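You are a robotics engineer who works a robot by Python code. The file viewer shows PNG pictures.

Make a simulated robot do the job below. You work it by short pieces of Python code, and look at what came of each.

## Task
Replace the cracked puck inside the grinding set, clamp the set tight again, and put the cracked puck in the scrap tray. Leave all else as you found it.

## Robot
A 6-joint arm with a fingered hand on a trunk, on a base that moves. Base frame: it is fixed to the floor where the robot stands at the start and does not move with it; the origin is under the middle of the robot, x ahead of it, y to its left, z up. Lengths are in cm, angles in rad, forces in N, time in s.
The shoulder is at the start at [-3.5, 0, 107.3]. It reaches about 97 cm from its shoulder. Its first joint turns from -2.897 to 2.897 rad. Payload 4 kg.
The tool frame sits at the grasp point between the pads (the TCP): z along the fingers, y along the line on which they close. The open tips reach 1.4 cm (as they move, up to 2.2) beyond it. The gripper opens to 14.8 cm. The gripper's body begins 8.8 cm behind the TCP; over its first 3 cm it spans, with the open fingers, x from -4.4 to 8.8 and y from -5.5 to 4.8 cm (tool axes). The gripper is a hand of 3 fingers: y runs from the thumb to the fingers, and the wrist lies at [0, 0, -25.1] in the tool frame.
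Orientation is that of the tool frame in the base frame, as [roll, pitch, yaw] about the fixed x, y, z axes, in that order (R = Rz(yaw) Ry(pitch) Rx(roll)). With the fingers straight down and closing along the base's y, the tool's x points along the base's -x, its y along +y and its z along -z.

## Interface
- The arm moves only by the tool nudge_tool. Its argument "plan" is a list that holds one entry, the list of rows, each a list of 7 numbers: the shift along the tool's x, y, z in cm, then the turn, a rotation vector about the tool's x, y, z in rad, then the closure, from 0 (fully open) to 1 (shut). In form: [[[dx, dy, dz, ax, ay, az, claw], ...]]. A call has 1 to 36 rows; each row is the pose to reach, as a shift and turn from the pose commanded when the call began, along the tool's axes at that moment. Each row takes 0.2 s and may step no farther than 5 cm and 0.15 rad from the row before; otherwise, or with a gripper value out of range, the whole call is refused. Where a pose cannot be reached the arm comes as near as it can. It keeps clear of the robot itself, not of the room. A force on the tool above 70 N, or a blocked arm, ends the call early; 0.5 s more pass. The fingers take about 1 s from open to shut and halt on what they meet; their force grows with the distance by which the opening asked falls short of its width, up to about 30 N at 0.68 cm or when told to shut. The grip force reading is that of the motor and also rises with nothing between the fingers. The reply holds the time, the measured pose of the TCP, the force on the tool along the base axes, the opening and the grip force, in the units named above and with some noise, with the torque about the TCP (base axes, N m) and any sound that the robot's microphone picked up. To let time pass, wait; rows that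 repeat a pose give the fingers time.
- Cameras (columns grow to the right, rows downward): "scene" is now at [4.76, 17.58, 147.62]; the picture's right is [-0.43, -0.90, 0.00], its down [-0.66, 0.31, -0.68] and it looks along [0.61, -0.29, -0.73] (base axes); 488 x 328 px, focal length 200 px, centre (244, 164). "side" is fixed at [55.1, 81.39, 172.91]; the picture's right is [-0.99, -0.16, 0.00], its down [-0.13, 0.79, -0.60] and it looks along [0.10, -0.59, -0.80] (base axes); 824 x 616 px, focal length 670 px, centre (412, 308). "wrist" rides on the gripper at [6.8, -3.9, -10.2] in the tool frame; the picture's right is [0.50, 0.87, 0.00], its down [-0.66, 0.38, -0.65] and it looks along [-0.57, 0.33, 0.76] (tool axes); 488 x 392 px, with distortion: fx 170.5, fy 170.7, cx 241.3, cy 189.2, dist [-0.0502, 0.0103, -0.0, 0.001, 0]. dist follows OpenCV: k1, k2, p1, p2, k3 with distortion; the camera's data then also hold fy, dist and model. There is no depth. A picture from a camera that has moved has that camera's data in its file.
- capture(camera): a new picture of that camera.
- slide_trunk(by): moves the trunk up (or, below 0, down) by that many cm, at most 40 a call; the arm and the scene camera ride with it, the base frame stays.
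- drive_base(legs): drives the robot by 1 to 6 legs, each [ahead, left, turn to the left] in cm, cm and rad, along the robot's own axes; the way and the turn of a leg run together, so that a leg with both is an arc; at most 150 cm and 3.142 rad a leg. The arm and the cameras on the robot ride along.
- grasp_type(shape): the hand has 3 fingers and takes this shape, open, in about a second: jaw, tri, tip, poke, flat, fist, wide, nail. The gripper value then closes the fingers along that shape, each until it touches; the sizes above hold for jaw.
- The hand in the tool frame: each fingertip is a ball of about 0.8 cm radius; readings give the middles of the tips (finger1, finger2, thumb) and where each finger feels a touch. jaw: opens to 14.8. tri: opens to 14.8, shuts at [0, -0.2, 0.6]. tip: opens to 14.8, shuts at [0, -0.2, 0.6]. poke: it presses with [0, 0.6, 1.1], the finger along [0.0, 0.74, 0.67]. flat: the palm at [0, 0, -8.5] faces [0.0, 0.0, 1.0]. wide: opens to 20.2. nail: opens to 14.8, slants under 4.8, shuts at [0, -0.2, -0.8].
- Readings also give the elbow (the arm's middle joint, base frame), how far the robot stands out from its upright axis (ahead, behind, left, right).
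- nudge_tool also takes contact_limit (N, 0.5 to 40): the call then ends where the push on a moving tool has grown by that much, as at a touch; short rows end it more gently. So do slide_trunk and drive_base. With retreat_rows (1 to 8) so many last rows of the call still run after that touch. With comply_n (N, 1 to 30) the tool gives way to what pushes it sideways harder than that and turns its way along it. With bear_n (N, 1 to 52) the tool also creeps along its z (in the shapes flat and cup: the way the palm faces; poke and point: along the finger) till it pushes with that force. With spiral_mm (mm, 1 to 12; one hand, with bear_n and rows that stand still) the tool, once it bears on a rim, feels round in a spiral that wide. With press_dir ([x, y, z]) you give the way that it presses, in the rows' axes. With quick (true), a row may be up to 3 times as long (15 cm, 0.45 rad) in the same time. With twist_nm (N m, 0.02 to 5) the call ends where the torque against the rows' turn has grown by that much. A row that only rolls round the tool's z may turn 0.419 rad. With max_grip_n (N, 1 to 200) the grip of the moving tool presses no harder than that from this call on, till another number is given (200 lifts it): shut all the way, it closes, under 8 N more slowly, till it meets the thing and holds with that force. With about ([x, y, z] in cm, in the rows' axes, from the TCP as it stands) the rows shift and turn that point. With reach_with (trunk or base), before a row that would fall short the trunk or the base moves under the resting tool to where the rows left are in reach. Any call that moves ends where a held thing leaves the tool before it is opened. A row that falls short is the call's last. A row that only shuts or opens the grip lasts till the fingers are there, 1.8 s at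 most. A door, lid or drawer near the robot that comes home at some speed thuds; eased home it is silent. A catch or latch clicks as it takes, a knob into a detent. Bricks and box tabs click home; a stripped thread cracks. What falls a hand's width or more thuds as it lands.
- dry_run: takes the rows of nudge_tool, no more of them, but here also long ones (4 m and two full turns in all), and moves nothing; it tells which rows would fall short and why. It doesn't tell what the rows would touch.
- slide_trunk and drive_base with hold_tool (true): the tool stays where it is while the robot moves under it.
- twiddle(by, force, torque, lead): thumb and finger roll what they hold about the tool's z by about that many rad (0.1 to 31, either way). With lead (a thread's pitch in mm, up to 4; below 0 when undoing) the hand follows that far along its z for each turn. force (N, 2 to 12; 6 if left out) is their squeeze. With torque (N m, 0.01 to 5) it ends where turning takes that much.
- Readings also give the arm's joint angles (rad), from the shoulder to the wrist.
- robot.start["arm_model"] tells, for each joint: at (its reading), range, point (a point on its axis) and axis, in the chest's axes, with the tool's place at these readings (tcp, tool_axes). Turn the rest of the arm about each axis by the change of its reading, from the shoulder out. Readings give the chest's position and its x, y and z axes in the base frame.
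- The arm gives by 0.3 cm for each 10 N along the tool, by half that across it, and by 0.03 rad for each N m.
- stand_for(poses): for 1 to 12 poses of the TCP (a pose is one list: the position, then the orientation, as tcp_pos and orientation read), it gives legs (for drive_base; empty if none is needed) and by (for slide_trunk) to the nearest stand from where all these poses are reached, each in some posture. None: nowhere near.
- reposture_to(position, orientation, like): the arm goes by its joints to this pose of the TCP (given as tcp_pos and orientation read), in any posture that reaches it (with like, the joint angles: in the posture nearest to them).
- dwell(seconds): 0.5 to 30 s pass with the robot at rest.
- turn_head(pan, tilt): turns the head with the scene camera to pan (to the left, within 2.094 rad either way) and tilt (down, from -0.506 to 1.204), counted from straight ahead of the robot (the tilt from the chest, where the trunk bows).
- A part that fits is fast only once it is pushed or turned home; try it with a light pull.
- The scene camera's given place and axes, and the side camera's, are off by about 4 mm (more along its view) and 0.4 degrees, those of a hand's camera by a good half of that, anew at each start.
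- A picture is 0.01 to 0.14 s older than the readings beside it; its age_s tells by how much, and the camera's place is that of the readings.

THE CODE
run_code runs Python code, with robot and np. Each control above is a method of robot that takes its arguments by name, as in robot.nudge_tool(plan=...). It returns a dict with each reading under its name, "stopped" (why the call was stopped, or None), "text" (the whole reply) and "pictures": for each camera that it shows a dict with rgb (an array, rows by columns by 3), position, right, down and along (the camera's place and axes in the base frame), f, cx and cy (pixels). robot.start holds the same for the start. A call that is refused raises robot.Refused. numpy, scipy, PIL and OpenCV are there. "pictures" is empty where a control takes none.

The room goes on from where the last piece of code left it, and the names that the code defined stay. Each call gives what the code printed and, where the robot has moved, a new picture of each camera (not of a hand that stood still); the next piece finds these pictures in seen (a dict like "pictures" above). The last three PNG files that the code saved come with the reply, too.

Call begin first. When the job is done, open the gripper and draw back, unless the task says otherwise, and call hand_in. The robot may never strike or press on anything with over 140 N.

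Request:
begin()

```text
The code runs in /workdir/runs/start0.
time_s: 0.0
tcp_pos: [34.63, -18.17, 109.96]
orientation: [-3.141, -0.001, 3.141]
ft_force: [-0.4, 0.3, -0.1]
wrist_torque: [0.02, -0.01, 0.0]
grip_width: 14.78
grip_force: 0.0
shape: jaw
fingertips: [[7.09, 4.09, 0.56], [-7.14, 4.06, 0.57], [0.02, -8.24, 0.59]]
joint angles: [0.504, -0.021, 0.0, 1.805, 0.087, 1.21, -2.1]
elbow: [5.46, -1.25, 143.84]
trunk travel left (down, up): [-22.5, 9.2]
robot x, y, heading: [-0.03, 0.4, -0.0]
stands out: [42.9, 30.2, 35.8, 27.2]
chest position: [-6.48, -0.02, 107.72]
chest axes: [[0.9857, 0.0, -0.1686], [0.0, 1.0, 0.0], [0.1686, 0.0, 0.9857]]
head pan, tilt: [-0.44, 0.824]
at 0 s; pictures: scene, wrist, side
```

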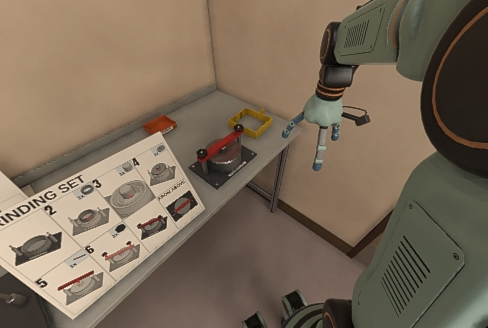

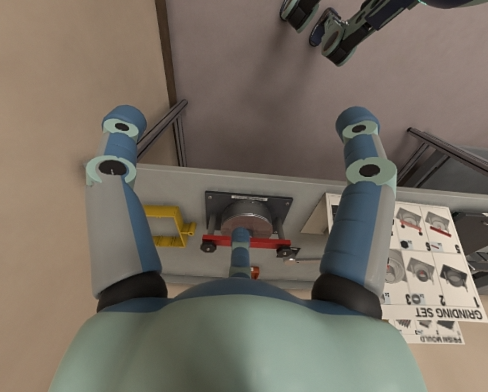

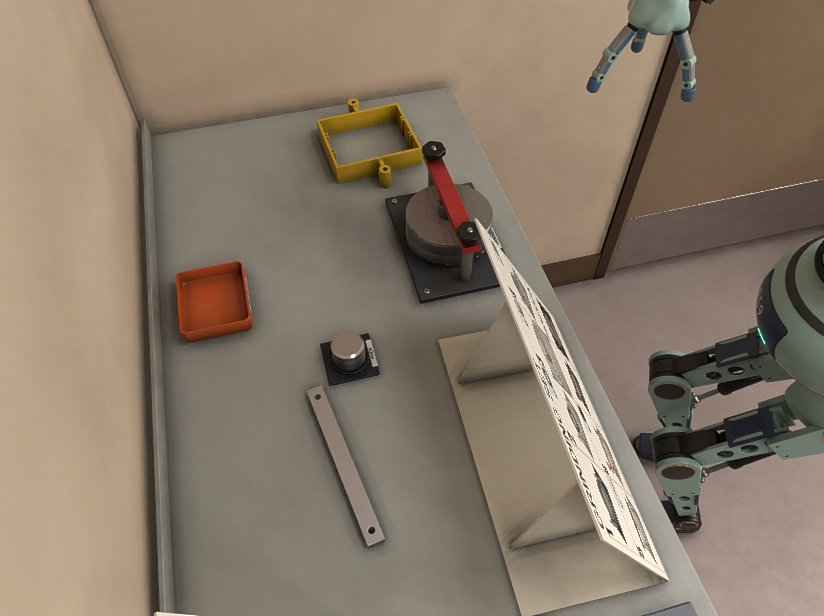

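```python
import cv2, json
from PIL import Image
def save(img,name,s=1,box=None):
    im=Image.fromarray(img)
    if box: im=im.crop(box)
    im=im.resize((int(im.width*s),int(im.height*s)),Image.LANCZOS); im.save(name)
S=robot.start
print(S.keys())
print({k:v for k,v in S.items() if k not in('pictures','text')})
for k,p in S['pictures'].items(): print(k,{a:b for a,b in p.items() if a!='rgb'})
save(S['pictures']['scene']['rgb'],'a.png',5,(0,120,280,328))
save(S['pictures']['side']['rgb'],'b.png',4,(300,80,540,400))
```

```text
dict_keys(['stopped', 'text', 'time_s', 'tcp_pos', 'orientation', 'ft_force', 'wrist_torque', 'grip_width', 'grip_force', 'shape', 'fingertips', 'joint angles', 'elbow', 'trunk travel left (down, up)', 'robot x, y, heading', 'stands out', 'chest position', 'chest axes', 'head pan, tilt', 'pictures', 'arm_model'])
{'stopped': None, 'time_s': 0.0, 'tcp_pos': [34.63, -18.17, 109.96], 'orientation': [-3.141, -0.001, 3.141], 'ft_force': [-0.4, 0.3, -0.1], 'wrist_torque': [0.02, -0.01, 0.0], 'grip_width': 14.78, 'grip_force': 0.0, 'shape': 'jaw', 'fingertips': [[7.09, 4.09, 0.56], [-7.14, 4.06, 0.57], [0.02, -8.24, 0.59]], 'joint angles': [0.504, -0.021, 0.0, 1.805, 0.087, 1.21, -2.1], 'elbow': [5.46, -1.25, 143.84], 'trunk travel left (down, up)': [-22.5, 9.2], 'robot x, y, heading': [-0.03, 0.4, -0.0], 'stands out': [42.9, 30.2, 35.8, 27.2], 'chest position': [-6.48, -0.02, 107.72], 'chest axes': [[0.9857, 0.0, -0.1686], [0.0, 1.0, 0.0], [0.1686, 0.0, 0.9857]], 'head pan, tilt': [-0.44, 0.824], 'arm_model': {'at': [0.50405, -0.02147, 0.0, 1.80537, 0.08727, 1.21004, -2.09963], 'range': [[-2.86234, 2.86234], [-1.46608, 2.05949], [0.0, 0.0], [0.03491, 2.56563], [-2.86234, 2.86234], [-2.00713, 2.00713], [-3.00197, 3.00197]], 'point': [[3.0, 0.0, -16.75],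 [3.0, 0.0, 0.0], [2.79, 0.12, 11.23], [5.62, -1.45, 37.51], [15.79, -7.06, 38.89], [35.9, -18.15, 33.92], [37.09, -18.15, 27.02]], 'axis': [[0.0, 0.0, -1.0], [0.483, 0.8756, 0.0], [0.0, 0.0, 0.0], [0.483, 0.8756, 0.0], [0.8558, -0.4721, -0.2115], [0.4973, 0.8634, 0.0852], [0.1688, 0.0, -0.9856]], 'slides': [False, False, False, False, False, False, False], 'tcp': [40.14, -18.15, 9.21], 'tool_axes': [[-0.9856, 0.0, -0.1688], [0.0, 1.0, 0.0], [0.1688, 0.0, -0.9856]]}}
scene {'position': array([  4.76,  17.58, 147.62]), 'right': array([-0.4259, -0.9048,  0.    ]), 'down': array([-0.6636,  0.3124, -0.6797]), 'along': array([ 0.615 , -0.2895, -0.7334]), 'f': 200.3, 'cx': 244.0, 'cy': 164.0, 'age_s': 0.042}
wrist {'position': array([ 27.9 , -21.93, 120.33]), 'right': array([-5.006e-01,  8.656e-01, -3.000e-04]), 'down': array([0.655 , 0.379 , 0.6537]), 'along': array([ 0.566 ,  0.327 , -0.7567]), 'f': 170.5, 'cx': 241.3, 'cy': 189.2, 'fy': 170.7, 'dist': array([-0.0502,  0.0103, -0.    ,  0.001 ,  0.    ]), 'model': 'radial', 'age_s': 0.04}
side {'position': array([ 55.1 ,  81.39, 172.91]), 'right': array([-0.9867, -0.1627,  0.    ]), 'down': array([-0.1298,  0.7873, -0.6027]), 'along': array([ 0.098 , -0.5947, -0.798 ]), 'f': 669.7, 'cx': 412.0, 'cy': 308.0, 'age_s': 0.04}
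at 0 s; pictures: a.png, b.png
```

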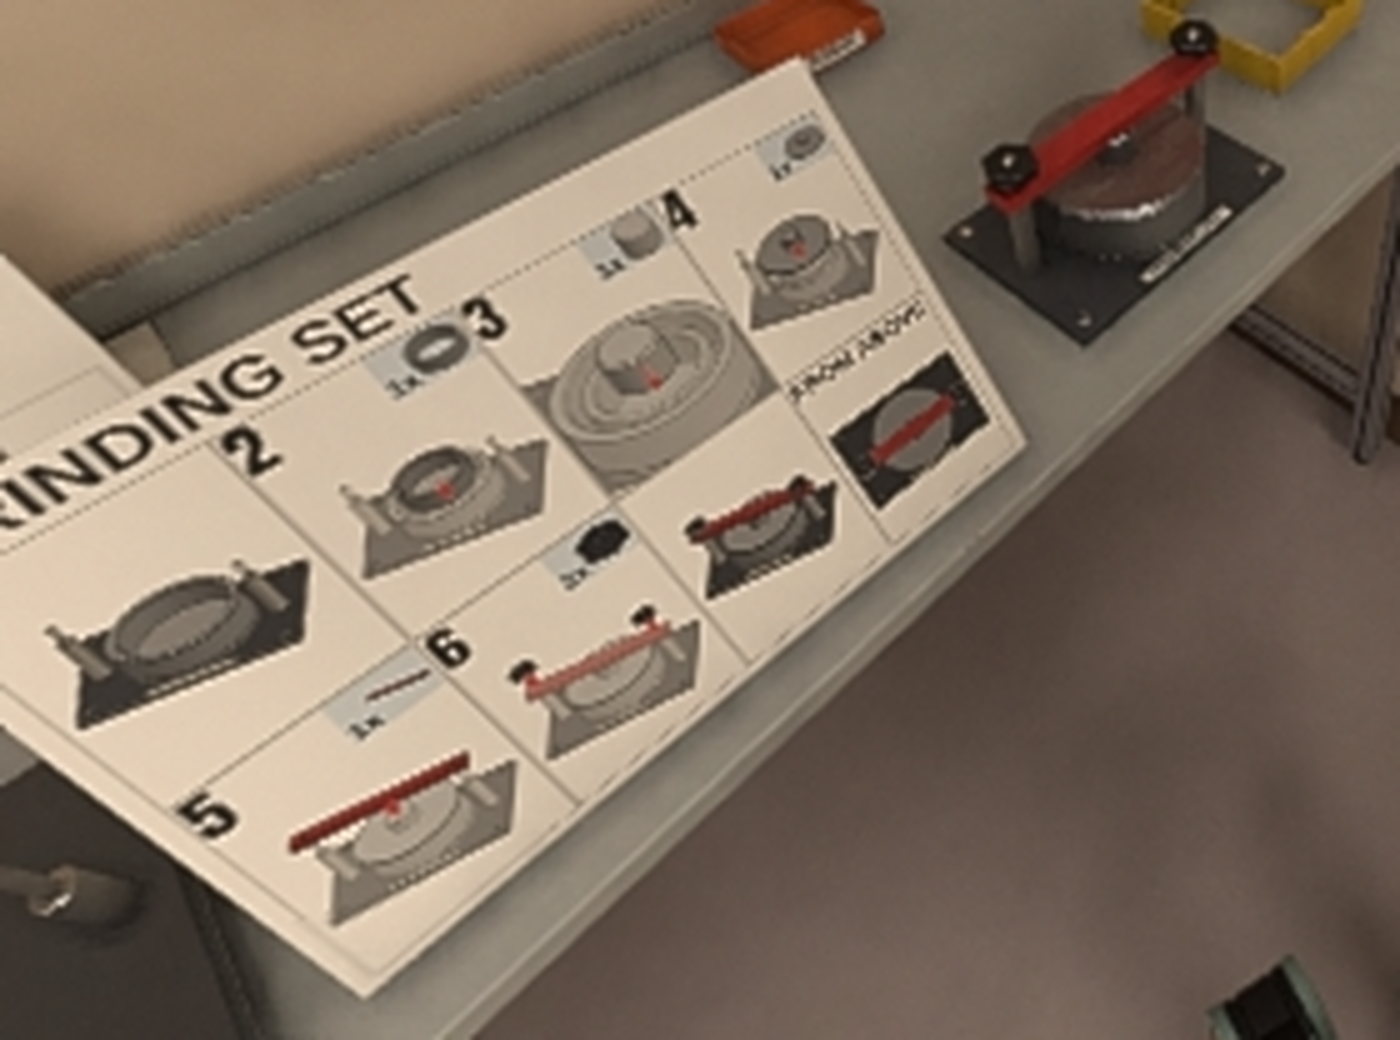

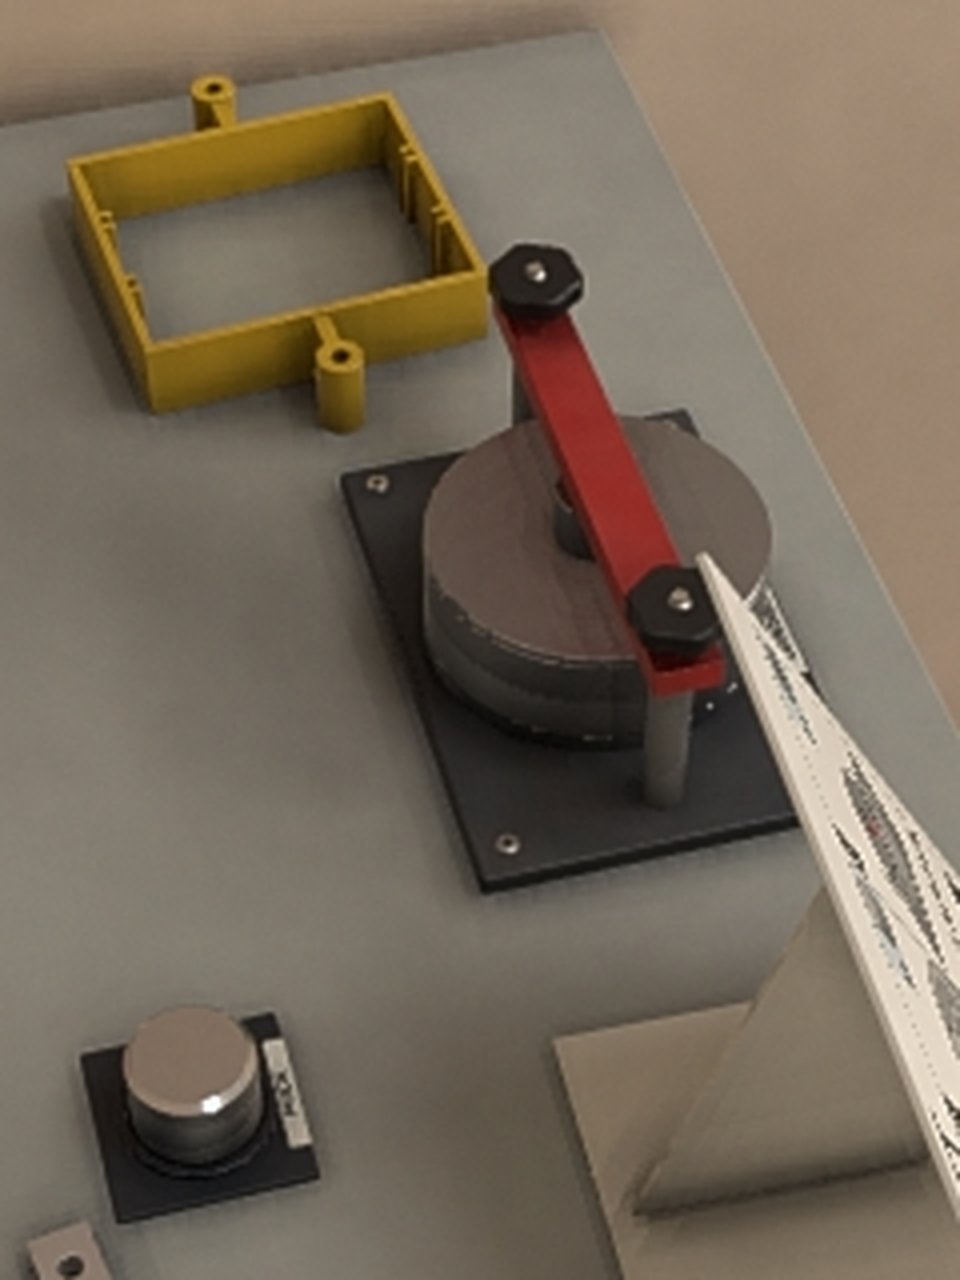

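```python
from scipy.spatial.transform import Rotation as Rot
np.set_printoptions(precision=2,suppress=True,linewidth=150)
def ray(p,uv):
    u,v=uv
    if 'dist' in p:
        K=np.array([[p['f'],0,p['cx']],[0,p['fy'],p['cy']],[0,0,1]])
        x,y=cv2.undistortPointsIter(np.array([[[u,v]]],float),K,np.array(p['dist'],float),None,None,(3,100,1e-9))[0,0]
    else:
        x,y=(u-p['cx'])/p['f'],(v-p['cy'])/p['f']
    d=x*np.array(p['right'])+y*np.array(p['down'])+np.array(p['along'])
    return np.array(p['position'],float),d/np.linalg.norm(d)
def proj(p,X):
    X=np.atleast_2d(np.array(X,float))-p['position']
    c=np.stack([X@p['right'],X@p['down'],X@p['along']],1)
    if 'dist' in p:
        K=np.array([[p['f'],0,p['cx']],[0,p['fy'],p['cy']],[0,0,1]])
        return cv2.projectPoints(c,np.zeros(3),np.zeros(3),K,np.array(p['dist'],float))[0][:,0]
    return c[:,:2]/c[:,2:]*p['f']+[p['cx'],p['cy']]
def tri(*obs):
    A=np.zeros((3,3));b=np.zeros(3);rs=[]
    for p,uv in obs:
        o,d=ray(p,uv);M=np.eye(3)-np.outer(d,d);A+=M;b+=M@o;rs.append((o,M))
    X=np.linalg.solve(A,b)
    return X,[round(float(np.linalg.norm(M@(X-o))),2) for o,M in rs]
def onz(p,uv,z):
    o,d=ray(p,uv);return o+d*(z-o[2])/d[2]
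P=S['pictures']
sd=lambda u,v:(u/4+300-.5,v/4+80-.5)
sc=lambda u,v:(u/5-.5,v/5+120-.5)
for n,a,b in [('A',(537,270),(1193,36)),('B',(680,598),(1009,161)),('screw',(507,843),(966,233)),('corner',(484,882),(943,238)),('corner2',(686,411),(1285,170)),('board',(702,553),(802,58))]:
    print(n,tri((P['side'],sd(*a)),(P['scene'],sc(*b))))
save(P['wrist']['rgb'],'a.png',4,(130,150,488,360))
```

```text
A (array([66.15, -8.72, 98.17]), [0.14, 0.14])
B (array([58.04,  9.32, 98.25]), [0.01, 0.01])
screw (array([63.96, 13.06, 86.53]), [0.04, 0.04])
corner (array([64.63, 14.9 , 86.11]), [0.04, 0.04])
corner2 (array([ 59.57, -14.3 ,  86.29]), [0.03, 0.03])
board (array([ 57.09,  19.91, 111.49]), [0.1, 0.1])
at 0 s; pictures: a.png
```

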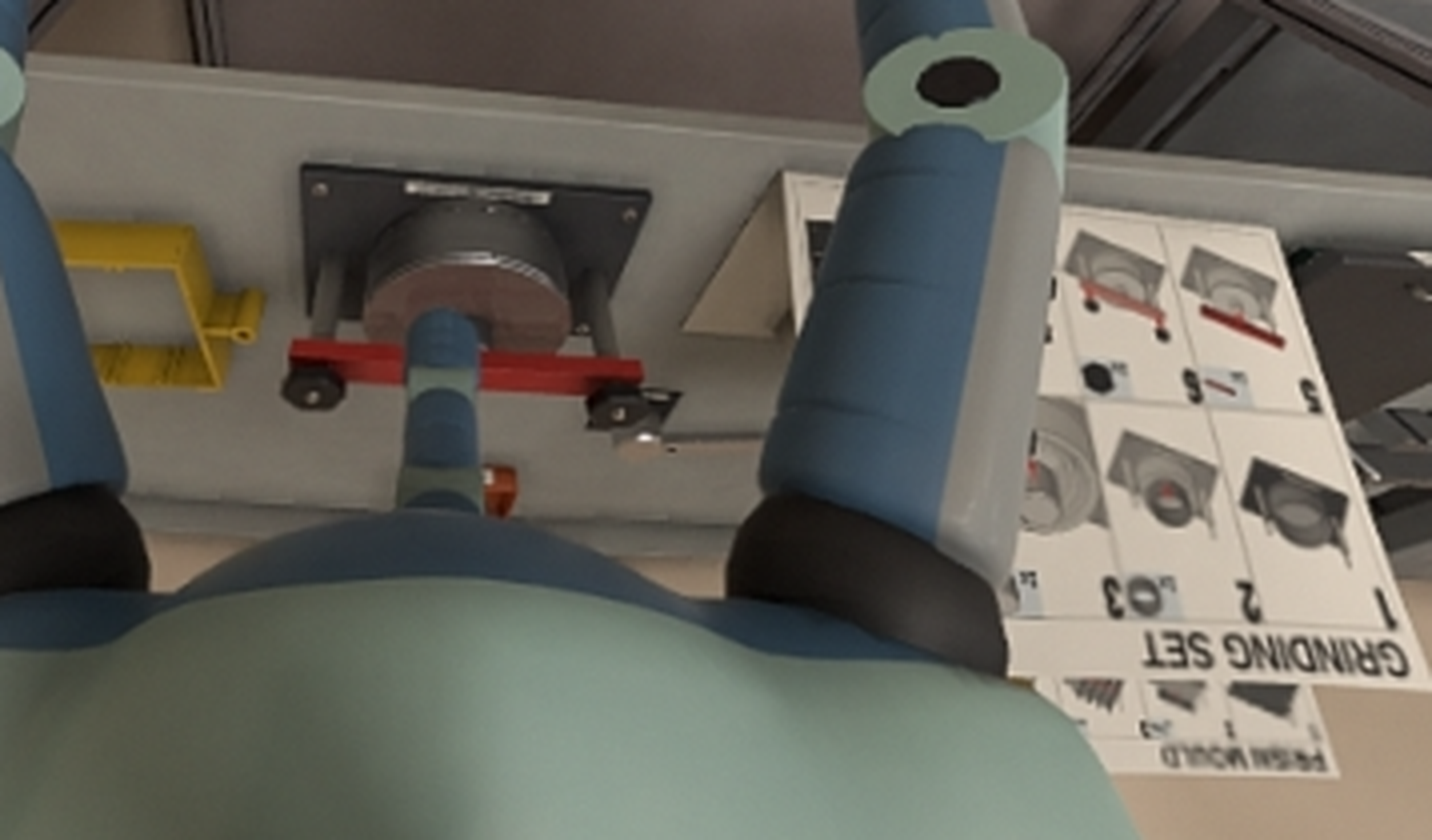

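```python
p=P['side']
for n,uv,z in [('newpuck top',(347.5,345),89.5),('pad',(350,359),85.8),('tray',(214,300),87.5),('trayc',(176,272),88.3),('trayc',(243,261),88.3),('trayc',(252,320),88.3),('trayc',(181,335),88.3),('table front right',(450,88),85.5),('table front',(715,612),85.5),('back right',(150,133),85.5),('back',(175,610),85.5),('boardfoot',(439,340),85.5),('boardfoot',(520,614),85.5),('boardtop',(603,540),111.5),('boardbot',(668,579),86),('spare',(317,396),86.3),('spare',(372,530),86.3),('yellow',(338,181),85.5),('yellow',(422,163),85.5),('yellow',(385,187),85.5),('yel top',(317,120),89.5)]:
    print(n,onz(p,uv,z))
print(robot.stand_for(poses=[[66.15,-8.72,98,np.pi,0,np.pi],[58,9.3,98,np.pi,0,np.pi],[76,20,89,np.pi,0,np.pi],[92,15,92,np.pi,0,np.pi]])['text'])
```

```text
newpuck top [73.75 27.66 89.5 ]
pad [73.62 27.75 85.8 ]
tray [97.36 21.34 87.5 ]
trayc [105.13  17.33  88.3 ]
trayc [94.97 13.22 88.3 ]
trayc [89.77 24.72 88.3 ]
trayc [99.66 29.24 88.3 ]
table front right [ 67.43 -44.27  85.5 ]
table front [21.87 56.03 85.5 ]
back right [125.78 -19.16  85.5 ]
back [86.86 66.51 85.5 ]
boardfoot [60.6 21.8 85.5]
boardfoot [45.29 60.12 85.5 ]
boardtop [ 41.17  58.92 111.5 ]
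boardbot [27.43 53.17 86.  ]
spare [76.91 35.17 86.3 ]
spare [64.99 53.27 86.3 ]
yellow [ 84.71 -11.43  85.5 ]
yellow [ 69.68 -19.13  85.5 ]
yellow [ 75.55 -11.26  85.5 ]
yel top [ 91.5  -23.75  89.5 ]
legs: [[37.5, 0.0, 0.0]]
by: 0.0
at 0 s; pictures: scene, wrist, side
```

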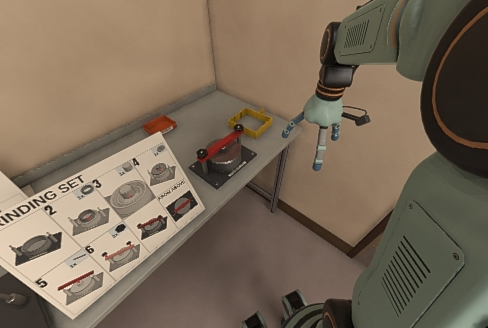

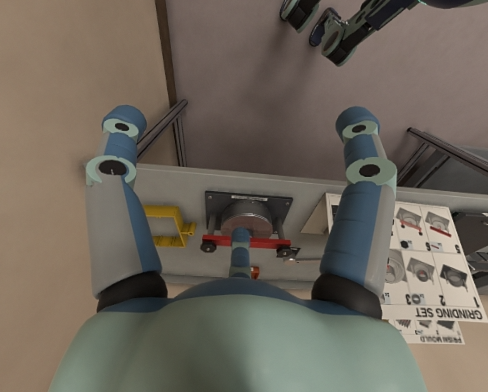

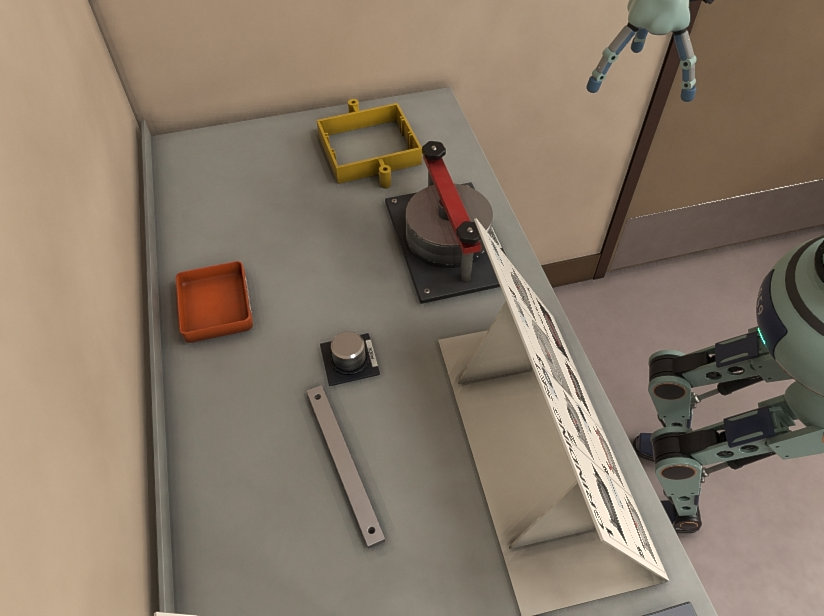

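```python
TH=np.radians(24.3)
U=np.array([np.cos(TH),np.sin(TH),0]);V=np.array([-np.sin(TH),np.cos(TH),0]);Z=np.array([0,0,1.])
RT=np.stack([U,V,Z],1)
def W(u,v=None,z=None):
    a=np.array(u if v is None else (u,v,z),float); return a@RT.T
def T(X): return np.array(X,float)@RT
for n,uv,z in [('wallfloor',(560,287),0),('wallfloor',(596,279),0),('foot',(633,447),3),('foot',(665,520),3),('knee',(650,375),35),('belly',(757,300),70)]:
    print(n,onz(p,uv,z),T(onz(p,uv,z)))
last=S
def st(r):
    global last
    last=r
    print('t',r['time_s'],'stop',r['stopped'],'| tcpT',T(r['tcp_pos']),'ori',r['orientation'],'F',T(r['ft_force']),'M',T(r['wrist_torque']),'w',r['grip_width'],'gf',r['grip_force'])
    return r
tgt=W(10,-27,0)
x,y,h=S['robot x, y, heading']
r=robot.drive_base(legs=[[0,0,TH-h]])
x,y,h=r['robot x, y, heading']; d=tgt[:2]-[x,y]
r=robot.drive_base(legs=[[d[0]*np.cos(h)+d[1]*np.sin(h),-d[0]*np.sin(h)+d[1]*np.cos(h),TH-h]]) if False else r
print(r['text'])
```

```text
wallfloor [ 29.36 -64.05   0.  ] [  0.4  -70.46   0.  ]
wallfloor [ 17.58 -69.48   0.  ] [-12.56 -70.56   0.  ]
foot [ 8.25 -7.88  3.  ] [  4.27 -10.57   3.  ]
foot [ 0.83 11.46  3.  ] [ 5.47 10.11  3.  ]
knee [ 12.42 -10.8   35.  ] [  6.87 -14.95  35.  ]
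belly [ 1.91 -8.13 70.  ] [-1.61 -8.2  70.  ]
time_s: 1.5
tcp_pos: [39.07, -2.31, 110.07]
orientation: [-3.141, 0.0, -2.717]
ft_force: [-0.3, 0.0, 0.1]
wrist_torque: [-0.02, -0.01, -0.01]
grip_width: 14.78
grip_force: 0.1
shape: jaw
fingertips: [[7.09, 4.09, 0.56], [-7.14, 4.06, 0.57], [0.02, -8.24, 0.59]]
joint angles: [0.503, -0.021, 0.0, 1.805, 0.086, 1.21, -2.098]
elbow: [5.57, 0.6, 143.49]
trunk travel left (down, up): [-22.5, 9.2]
robot x, y, heading: [0.2, -0.03, 0.422]
stands out: [42.9, 30.2, 35.8, 27.3]
chest position: [-5.97, -2.7, 107.76]
chest axes: [[0.8982, 0.406, -0.1686], [-0.4118, 0.9113, 0.0002], [0.1537, 0.0693, 0.9857]]
head pan, tilt: [-0.44, 0.824]
at 2 s; pictures: scene, wrist, side
```

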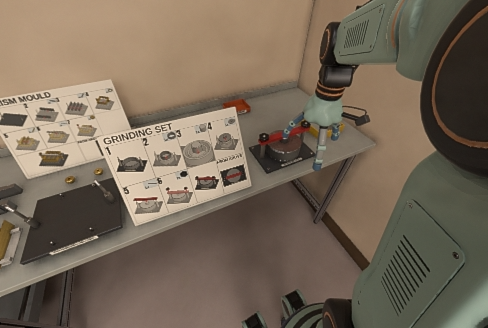

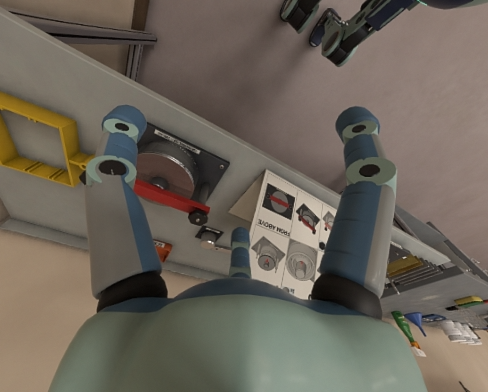

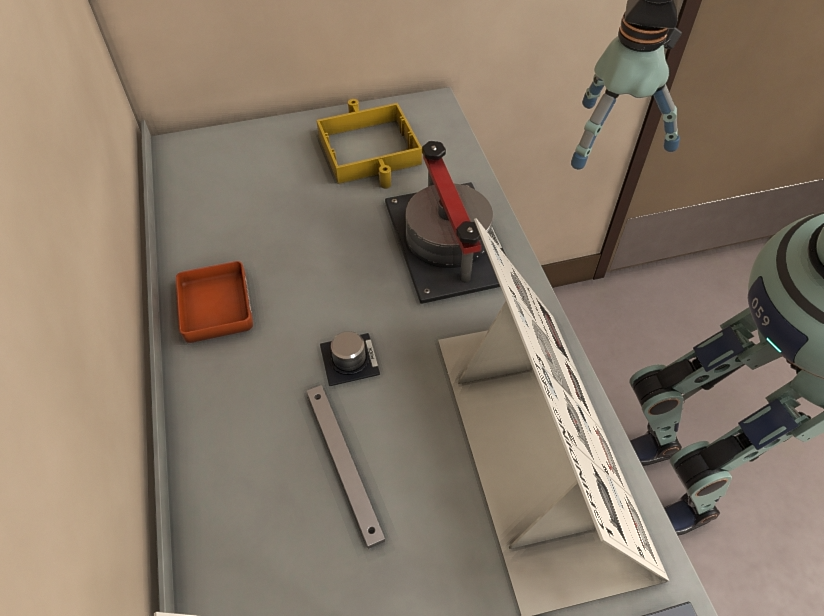

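```python
def drive_to(u,v,**k):
    tgt=W(u,v,0);x,y,h=last['robot x, y, heading']; d=tgt[:2]-[x,y]
    r=robot.drive_base(legs=[[float(d[0]*np.cos(h)+d[1]*np.sin(h)),float(-d[0]*np.sin(h)+d[1]*np.cos(h)),float(TH-h)]],**k)
    return st(r)
last=r
drive_to(10,-27)
r=drive_to(20,-27)
print(r['text'])
r=st(robot.turn_head(pan=-0.35,tilt=0.8))
```

```text
t 4.7 stop None | tcpT [ 44.78 -44.41 109.99] ori [-3.141, -0.001, -2.713] F [ 0.82 -0.37  0.3 ] M [ 0.   -0.01  0.06] w 14.78 gf 0.1
t 6.2 stop None | tcpT [ 54.54 -45.04 110.18] ori [-3.141, -0.001, -2.718] F [-0.3  -0.41 -0.3 ] M [-0.01  0.    0.03] w 14.78 gf 0.2
time_s: 6.2
tcp_pos: [68.24, -18.61, 110.18]
orientation: [-3.141, -0.001, -2.718]
ft_force: [-0.1, -0.5, -0.3]
wrist_torque: [-0.01, 0.0, 0.03]
grip_width: 14.78
grip_force: 0.2
shape: jaw
fingertips: [[7.09, 4.09, 0.56], [-7.14, 4.06, 0.57], [0.02, -8.24, 0.59]]
joint angles: [0.504, -0.021, 0.0, 1.805, 0.087, 1.21, -2.1]
elbow: [34.33, -15.55, 143.82]
trunk travel left (down, up): [-22.5, 9.2]
robot x, y, heading: [29.18, -16.48, 0.422]
stands out: [43.0, 30.2, 35.8, 27.2]
chest position: [23.35, -19.05, 107.8]
chest axes: [[0.8989, 0.4041, -0.1693], [-0.4101, 0.9121, -0.0001], [0.1544, 0.0695, 0.9856]]
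head pan, tilt: [-0.44, 0.824]
t 7.2 stop None | tcpT [ 54.51 -45.05 110.21] ori [-3.141, -0.001, -2.718] F [-0.78 -0.52  0.  ] M [0.03 0.01 0.04] w 14.78 gf 0.0
at 7 s; pictures: scene, wrist, side
```

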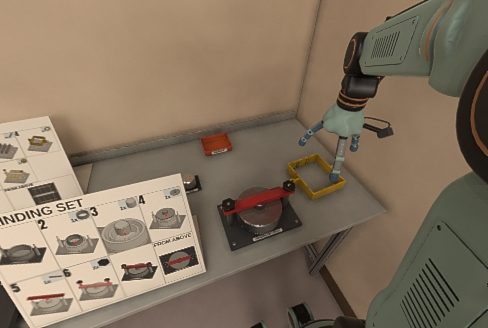

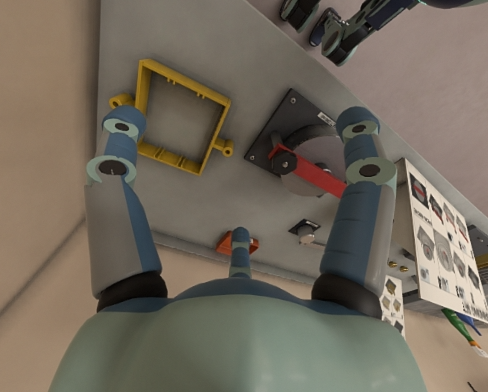

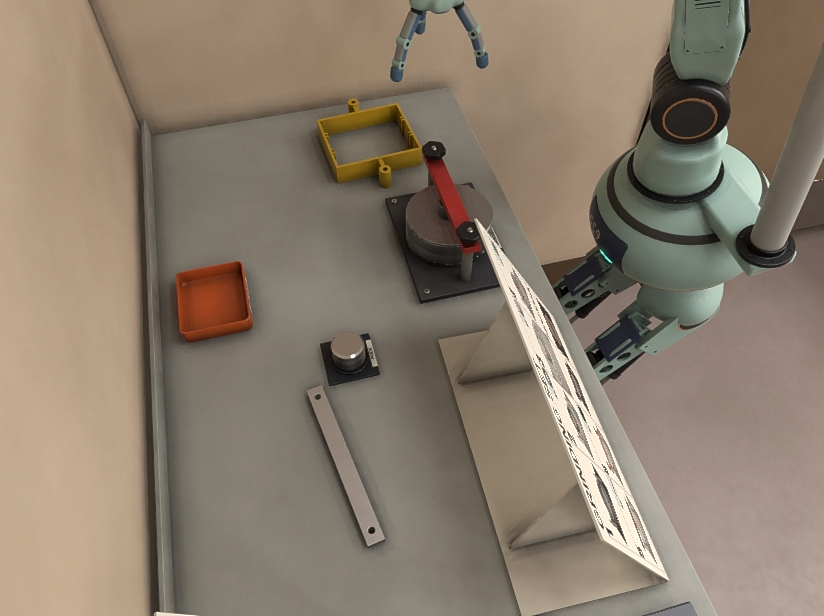

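```python
def Rof(r): return Rot.from_euler('xyz',r['orientation']).as_matrix()
def RD(psi,tu=0,tv=0):
    return RT@Rot.from_rotvec([tu,tv,0]).as_matrix()@Rot.from_euler('z',psi).as_matrix()@np.diag([-1.,1,-1])
def psiof(r):
    y=RT.T@Rof(r)[:,1]; return np.arctan2(-y[0],y[1])
claw=0.0
def mkrows(way,step=4.0,astep=0.13,c0=None):
    # way: list of (posT or None, R or None, claw or None)
    p0=np.array(last['tcp_pos']);R0=Rof(last)
    pc,Rc,cc=p0,R0,(claw if c0 is None else c0);rows=[]
    for pos,R,c in way:
        pn=pc if pos is None else W(pos);Rn=Rc if R is None else R;cn=cc if c is None else c
        rv=Rot.from_matrix(Rc.T@Rn).as_rotvec()
        n=max(1,int(np.ceil(max(np.linalg.norm(pn-pc)/step,np.linalg.norm(rv)/astep))))
        for i in range(1,n+1):
            f=i/n;Ri=Rc@Rot.from_rotvec(rv*f).as_matrix()
            rows.append([*map(float,R0.T@(pc+(pn-pc)*f-p0)),*map(float,Rot.from_matrix(R0.T@Ri).as_rotvec()),float(cc+(cn-cc)*f)])
        pc,Rc,cc=pn,Rn,cn
    return rows
def go(pos=None,R=None,c=None,step=4.0,astep=0.13,hold=0,**k):
    global claw
    if R is not None and np.isscalar(R): R=RD(R)
    rows=mkrows([(pos,R,c)],step,astep)
    rows+= [rows[-1]]*hold
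    r=robot.nudge_tool(plan=[rows],**k); claw=rows[-1][6]
    return st(r)
def grip(c,n=1,**k):
    global claw
    r=robot.nudge_tool(plan=[[[0,0,0,0,0,0,float(c)]]*n],**k);claw=c
    return st(r)
def rel(d,n=1,hold=0,**k):
    # table-frame shift from the commanded pose
    dl=Rof(last).T@W(d)
    rows=[[*map(float,dl*i/n),0,0,0,float(claw)] for i in range(1,n+1)]
    return st(robot.nudge_tool(plan=[rows+[rows[-1]]*hold],**k))
def cap(c):
    r=robot.capture(camera=c); return r['pictures'][c]
r=st(robot.grasp_type(shape='tip'));print(r['text'])
for c in [0.2,0.4,0.5,0.6,0.7,0.8,0.9,0.6]:
    r=grip(c,2);print(c,r['fingertips'])
```

```text
t 8.1 stop None | tcpT [ 54.51 -45.05 110.21] ori [-3.141, -0.001, -2.718] F [-0.23  1.2  -0.1 ] M [-0.03 -0.03  0.  ] w 14.78 gf 0.0
time_s: 8.1
tcp_pos: [68.22, -18.63, 110.21]
orientation: [-3.141, -0.001, -2.718]
ft_force: [-0.7, 1.0, -0.1]
wrist_torque: [-0.02, -0.04, 0.0]
grip_width: 14.78
grip_force: 0.0
shape: tip
fingertips: [[7.09, 4.09, 0.56], [-7.14, 4.06, 0.57], [0.02, -8.24, 0.59]]
joint angles: [0.504, -0.021, 0.0, 1.805, 0.087, 1.21, -2.1]
elbow: [34.71, -15.37, 143.67]
trunk travel left (down, up): [-22.5, 9.2]
robot x, y, heading: [29.22, -16.46, 0.422]
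stands out: [42.9, 30.2, 35.6, 27.2]
chest position: [23.32, -19.07, 107.79]
chest axes: [[0.899, 0.4042, -0.1686], [-0.4101, 0.9121, 0.0], [0.1538, 0.0691, 0.9857]]
head pan, tilt: [-0.351, 0.801]
t 9.5 stop None | tcpT [ 54.51 -45.05 110.21] ori [-3.141, -0.001, -2.718] F [0.17 0.14 0.1 ] M [-0.    0.01  0.03] w 11.66 gf 0.0
0.2 [[5.71, 3.3, 0.55], [-5.74, 3.28, 0.6], [0.04, -6.68, 0.63]]
t 10.9 stop None | tcpT [ 54.51 -45.05 110.21] ori [-3.141, -0.001, -2.718] F [ 0.01 -0.22  0.8 ] M [ 0.01 -0.02 -0.01] w 8.94 gf 0.1
0.4 [[4.47, 2.7, 0.5], [-4.54, 2.65, 0.66], [-0.01, -5.33, 0.6]]
t 12.2 stop None | tcpT [ 54.51 -45.05 110.21] ori [-3.141, -0.001, -2.718] F [ 0.05 -0.13 -0.6 ] M [ 0.01 -0.    0.  ] w 7.32 gf 0.2
0.5 [[3.85, 2.18, 0.68], [-3.84, 2.13, 0.54], [-0.03, -4.54, 0.6]]
t 13.5 stop None | tcpT [ 54.51 -45.05 110.21] ori [-3.141, -0.001, -2.718] F [-0.22 -0.01  0.4 ] M [-0.02 -0.01 -0.02] w 5.87 gf 0.1
0.6 [[3.18, 1.93, 0.51], [-3.19, 1.9, 0.46], [0.0, -3.75, 0.61]]
t 14.7 stop None | tcpT [ 54.51 -45.05 110.21] ori [-3.141, -0.001, -2.718] F [0.24 0.77 1.1 ] M [ 0.01 -0.02  0.01] w 4.36 gf 0.0
0.7 [[2.57, 1.32, 0.48], [-2.5, 1.38, 0.57], [0.01, -2.99, 0.62]]
t 15.8 stop None | tcpT [ 54.51 -45.05 110.21] ori [-3.141, -0.001, -2.718] F [0.43 0.46 0.3 ] M [ 0.03  0.03 -0.04] w 3.0 gf 0.1
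0.8 [[1.72, 1.0, 0.63], [-1.73, 1.02, 0.48], [0.01, -2.11, 0.49]]
t 17.2 stop None | tcpT [ 54.51 -45.05 110.21] ori [-3.141, -0.001, -2.718] F [ 0.11 -0.49  0.2 ] M [-0.02  0.01  0.  ] w 1.29 gf 0.0
0.9 [[1.29, 0.68, 0.61], [-1.3, 0.71, 0.59], [0.06, -1.47, 0.57]]
t 18.4 stop None | tcpT [ 54.51 -45.05 110.21] ori [-3.141, -0.001, -2.718] F [-0.46  0.21  0.1 ] M [ 0.02 -0.01 -0.04] w 5.75 gf 0.0
0.6 [[3.1, 1.79, 0.58], [-3.18, 1.82, 0.6], [-0.07, -3.59, 0.58]]
at 18 s; pictures: scene, wrist, side
```

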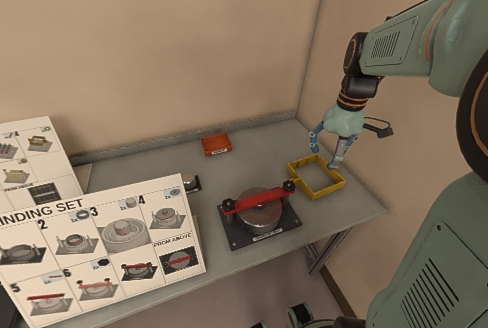

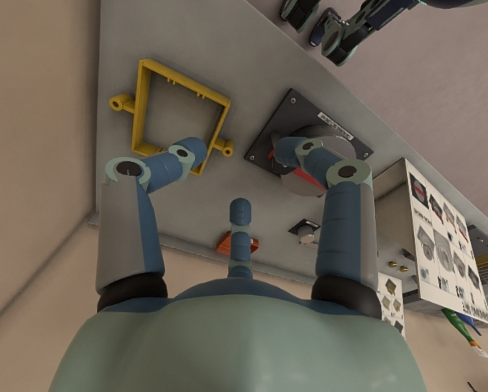

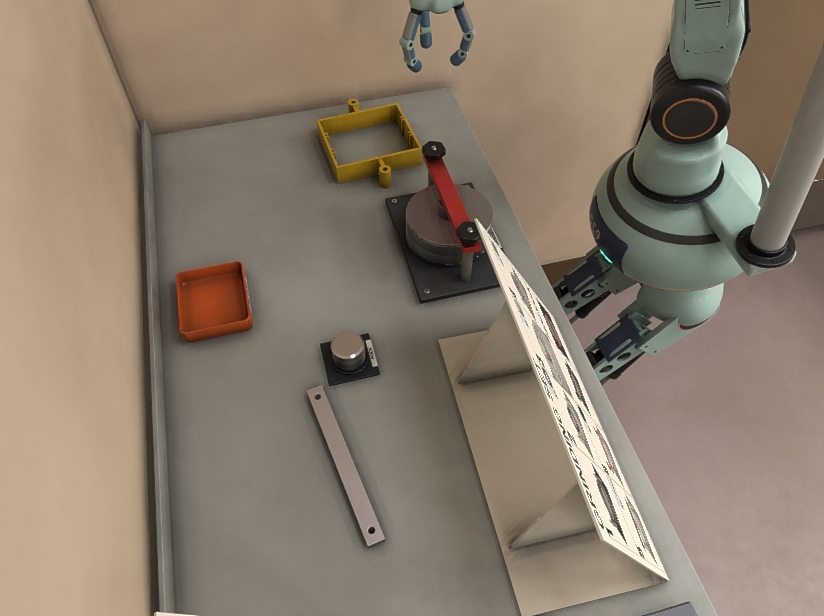

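```python
views=[]
def look(name=None):
    r=robot.dwell(seconds=0.5); st(r)
    p=cap('wrist'); p=dict(p); p['tcp']=np.array(r['tcp_pos']);p['R']=Rof(r);views.append(p)
    return p
print(T([66.15,-8.72,98.17]),T([58.04,9.32,98.25]))
go([56.7,-35.2,104],np.radians(-30),0.4); a=look();print(last['joint angles'])
go([56.7,-35.2,102],np.radians(-120),0.4); b=look();print(last['joint angles'])
go([56.7,-35.2,102],np.radians(-210),0.4); c=look();print(last['joint angles'])
save(a['rgb'],'a.png',3);save(b['rgb'],'b.png',3);save(c['rgb'],'c.png',3)
```

```text
[ 56.7  -35.17  98.17] [ 56.73 -15.39  98.25]
t 19.8 stop None | tcpT [ 56.76 -35.16 103.65] ori [-3.141, -0.004, 3.043] F [ 0.21  0.23 -0.2 ] M [-0.01  0.   -0.03] w 8.87 gf 0.1
t 20.3 stop None | tcpT [ 56.74 -35.2  103.69] ori [3.14, -0.004, 3.046] F [ 0.56 -0.69 -0.6 ] M [0.   0.   0.01] w 8.88 gf 0.0
[0.227, -0.005, 0.0, 1.958, 0.047, 1.026, -1.3]
t 23.3 stop None | tcpT [ 56.59 -35.32 102.15] ori [3.137, 0.0, 1.462] F [ 0.12 -0.71 -0.9 ] M [ 0.   -0.02  0.  ] w 8.88 gf 0.0
t 23.8 stop None | tcpT [ 56.58 -35.31 102.16] ori [3.136, -0.004, 1.466] F [ 0.39 -0.83 -0.3 ] M [0.01 0.03 0.02] w 8.88 gf 0.0
[0.225, 0.012, 0.0, 1.99, 0.047, 0.97, 0.278]
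t 26.7 stop None | tcpT [ 56.71 -35.15 102.06] ori [-3.141, -0.001, -0.1] F [ 0.33 -0.48 -0.1 ] M [0.   0.   0.01] w 8.88 gf 0.1
t 27.2 stop None | tcpT [ 56.7  -35.15 102.05] ori [3.14, 0.002, -0.095] F [ 0.76 -0.01  0.3 ] M [0.   0.01 0.  ] w 8.88 gf 0.0
[0.22, 0.017, 0.0, 1.988, 0.044, 0.972, 1.848]
at 27 s; pictures: scene, wrist, side, a.png, b.png, c.png
```

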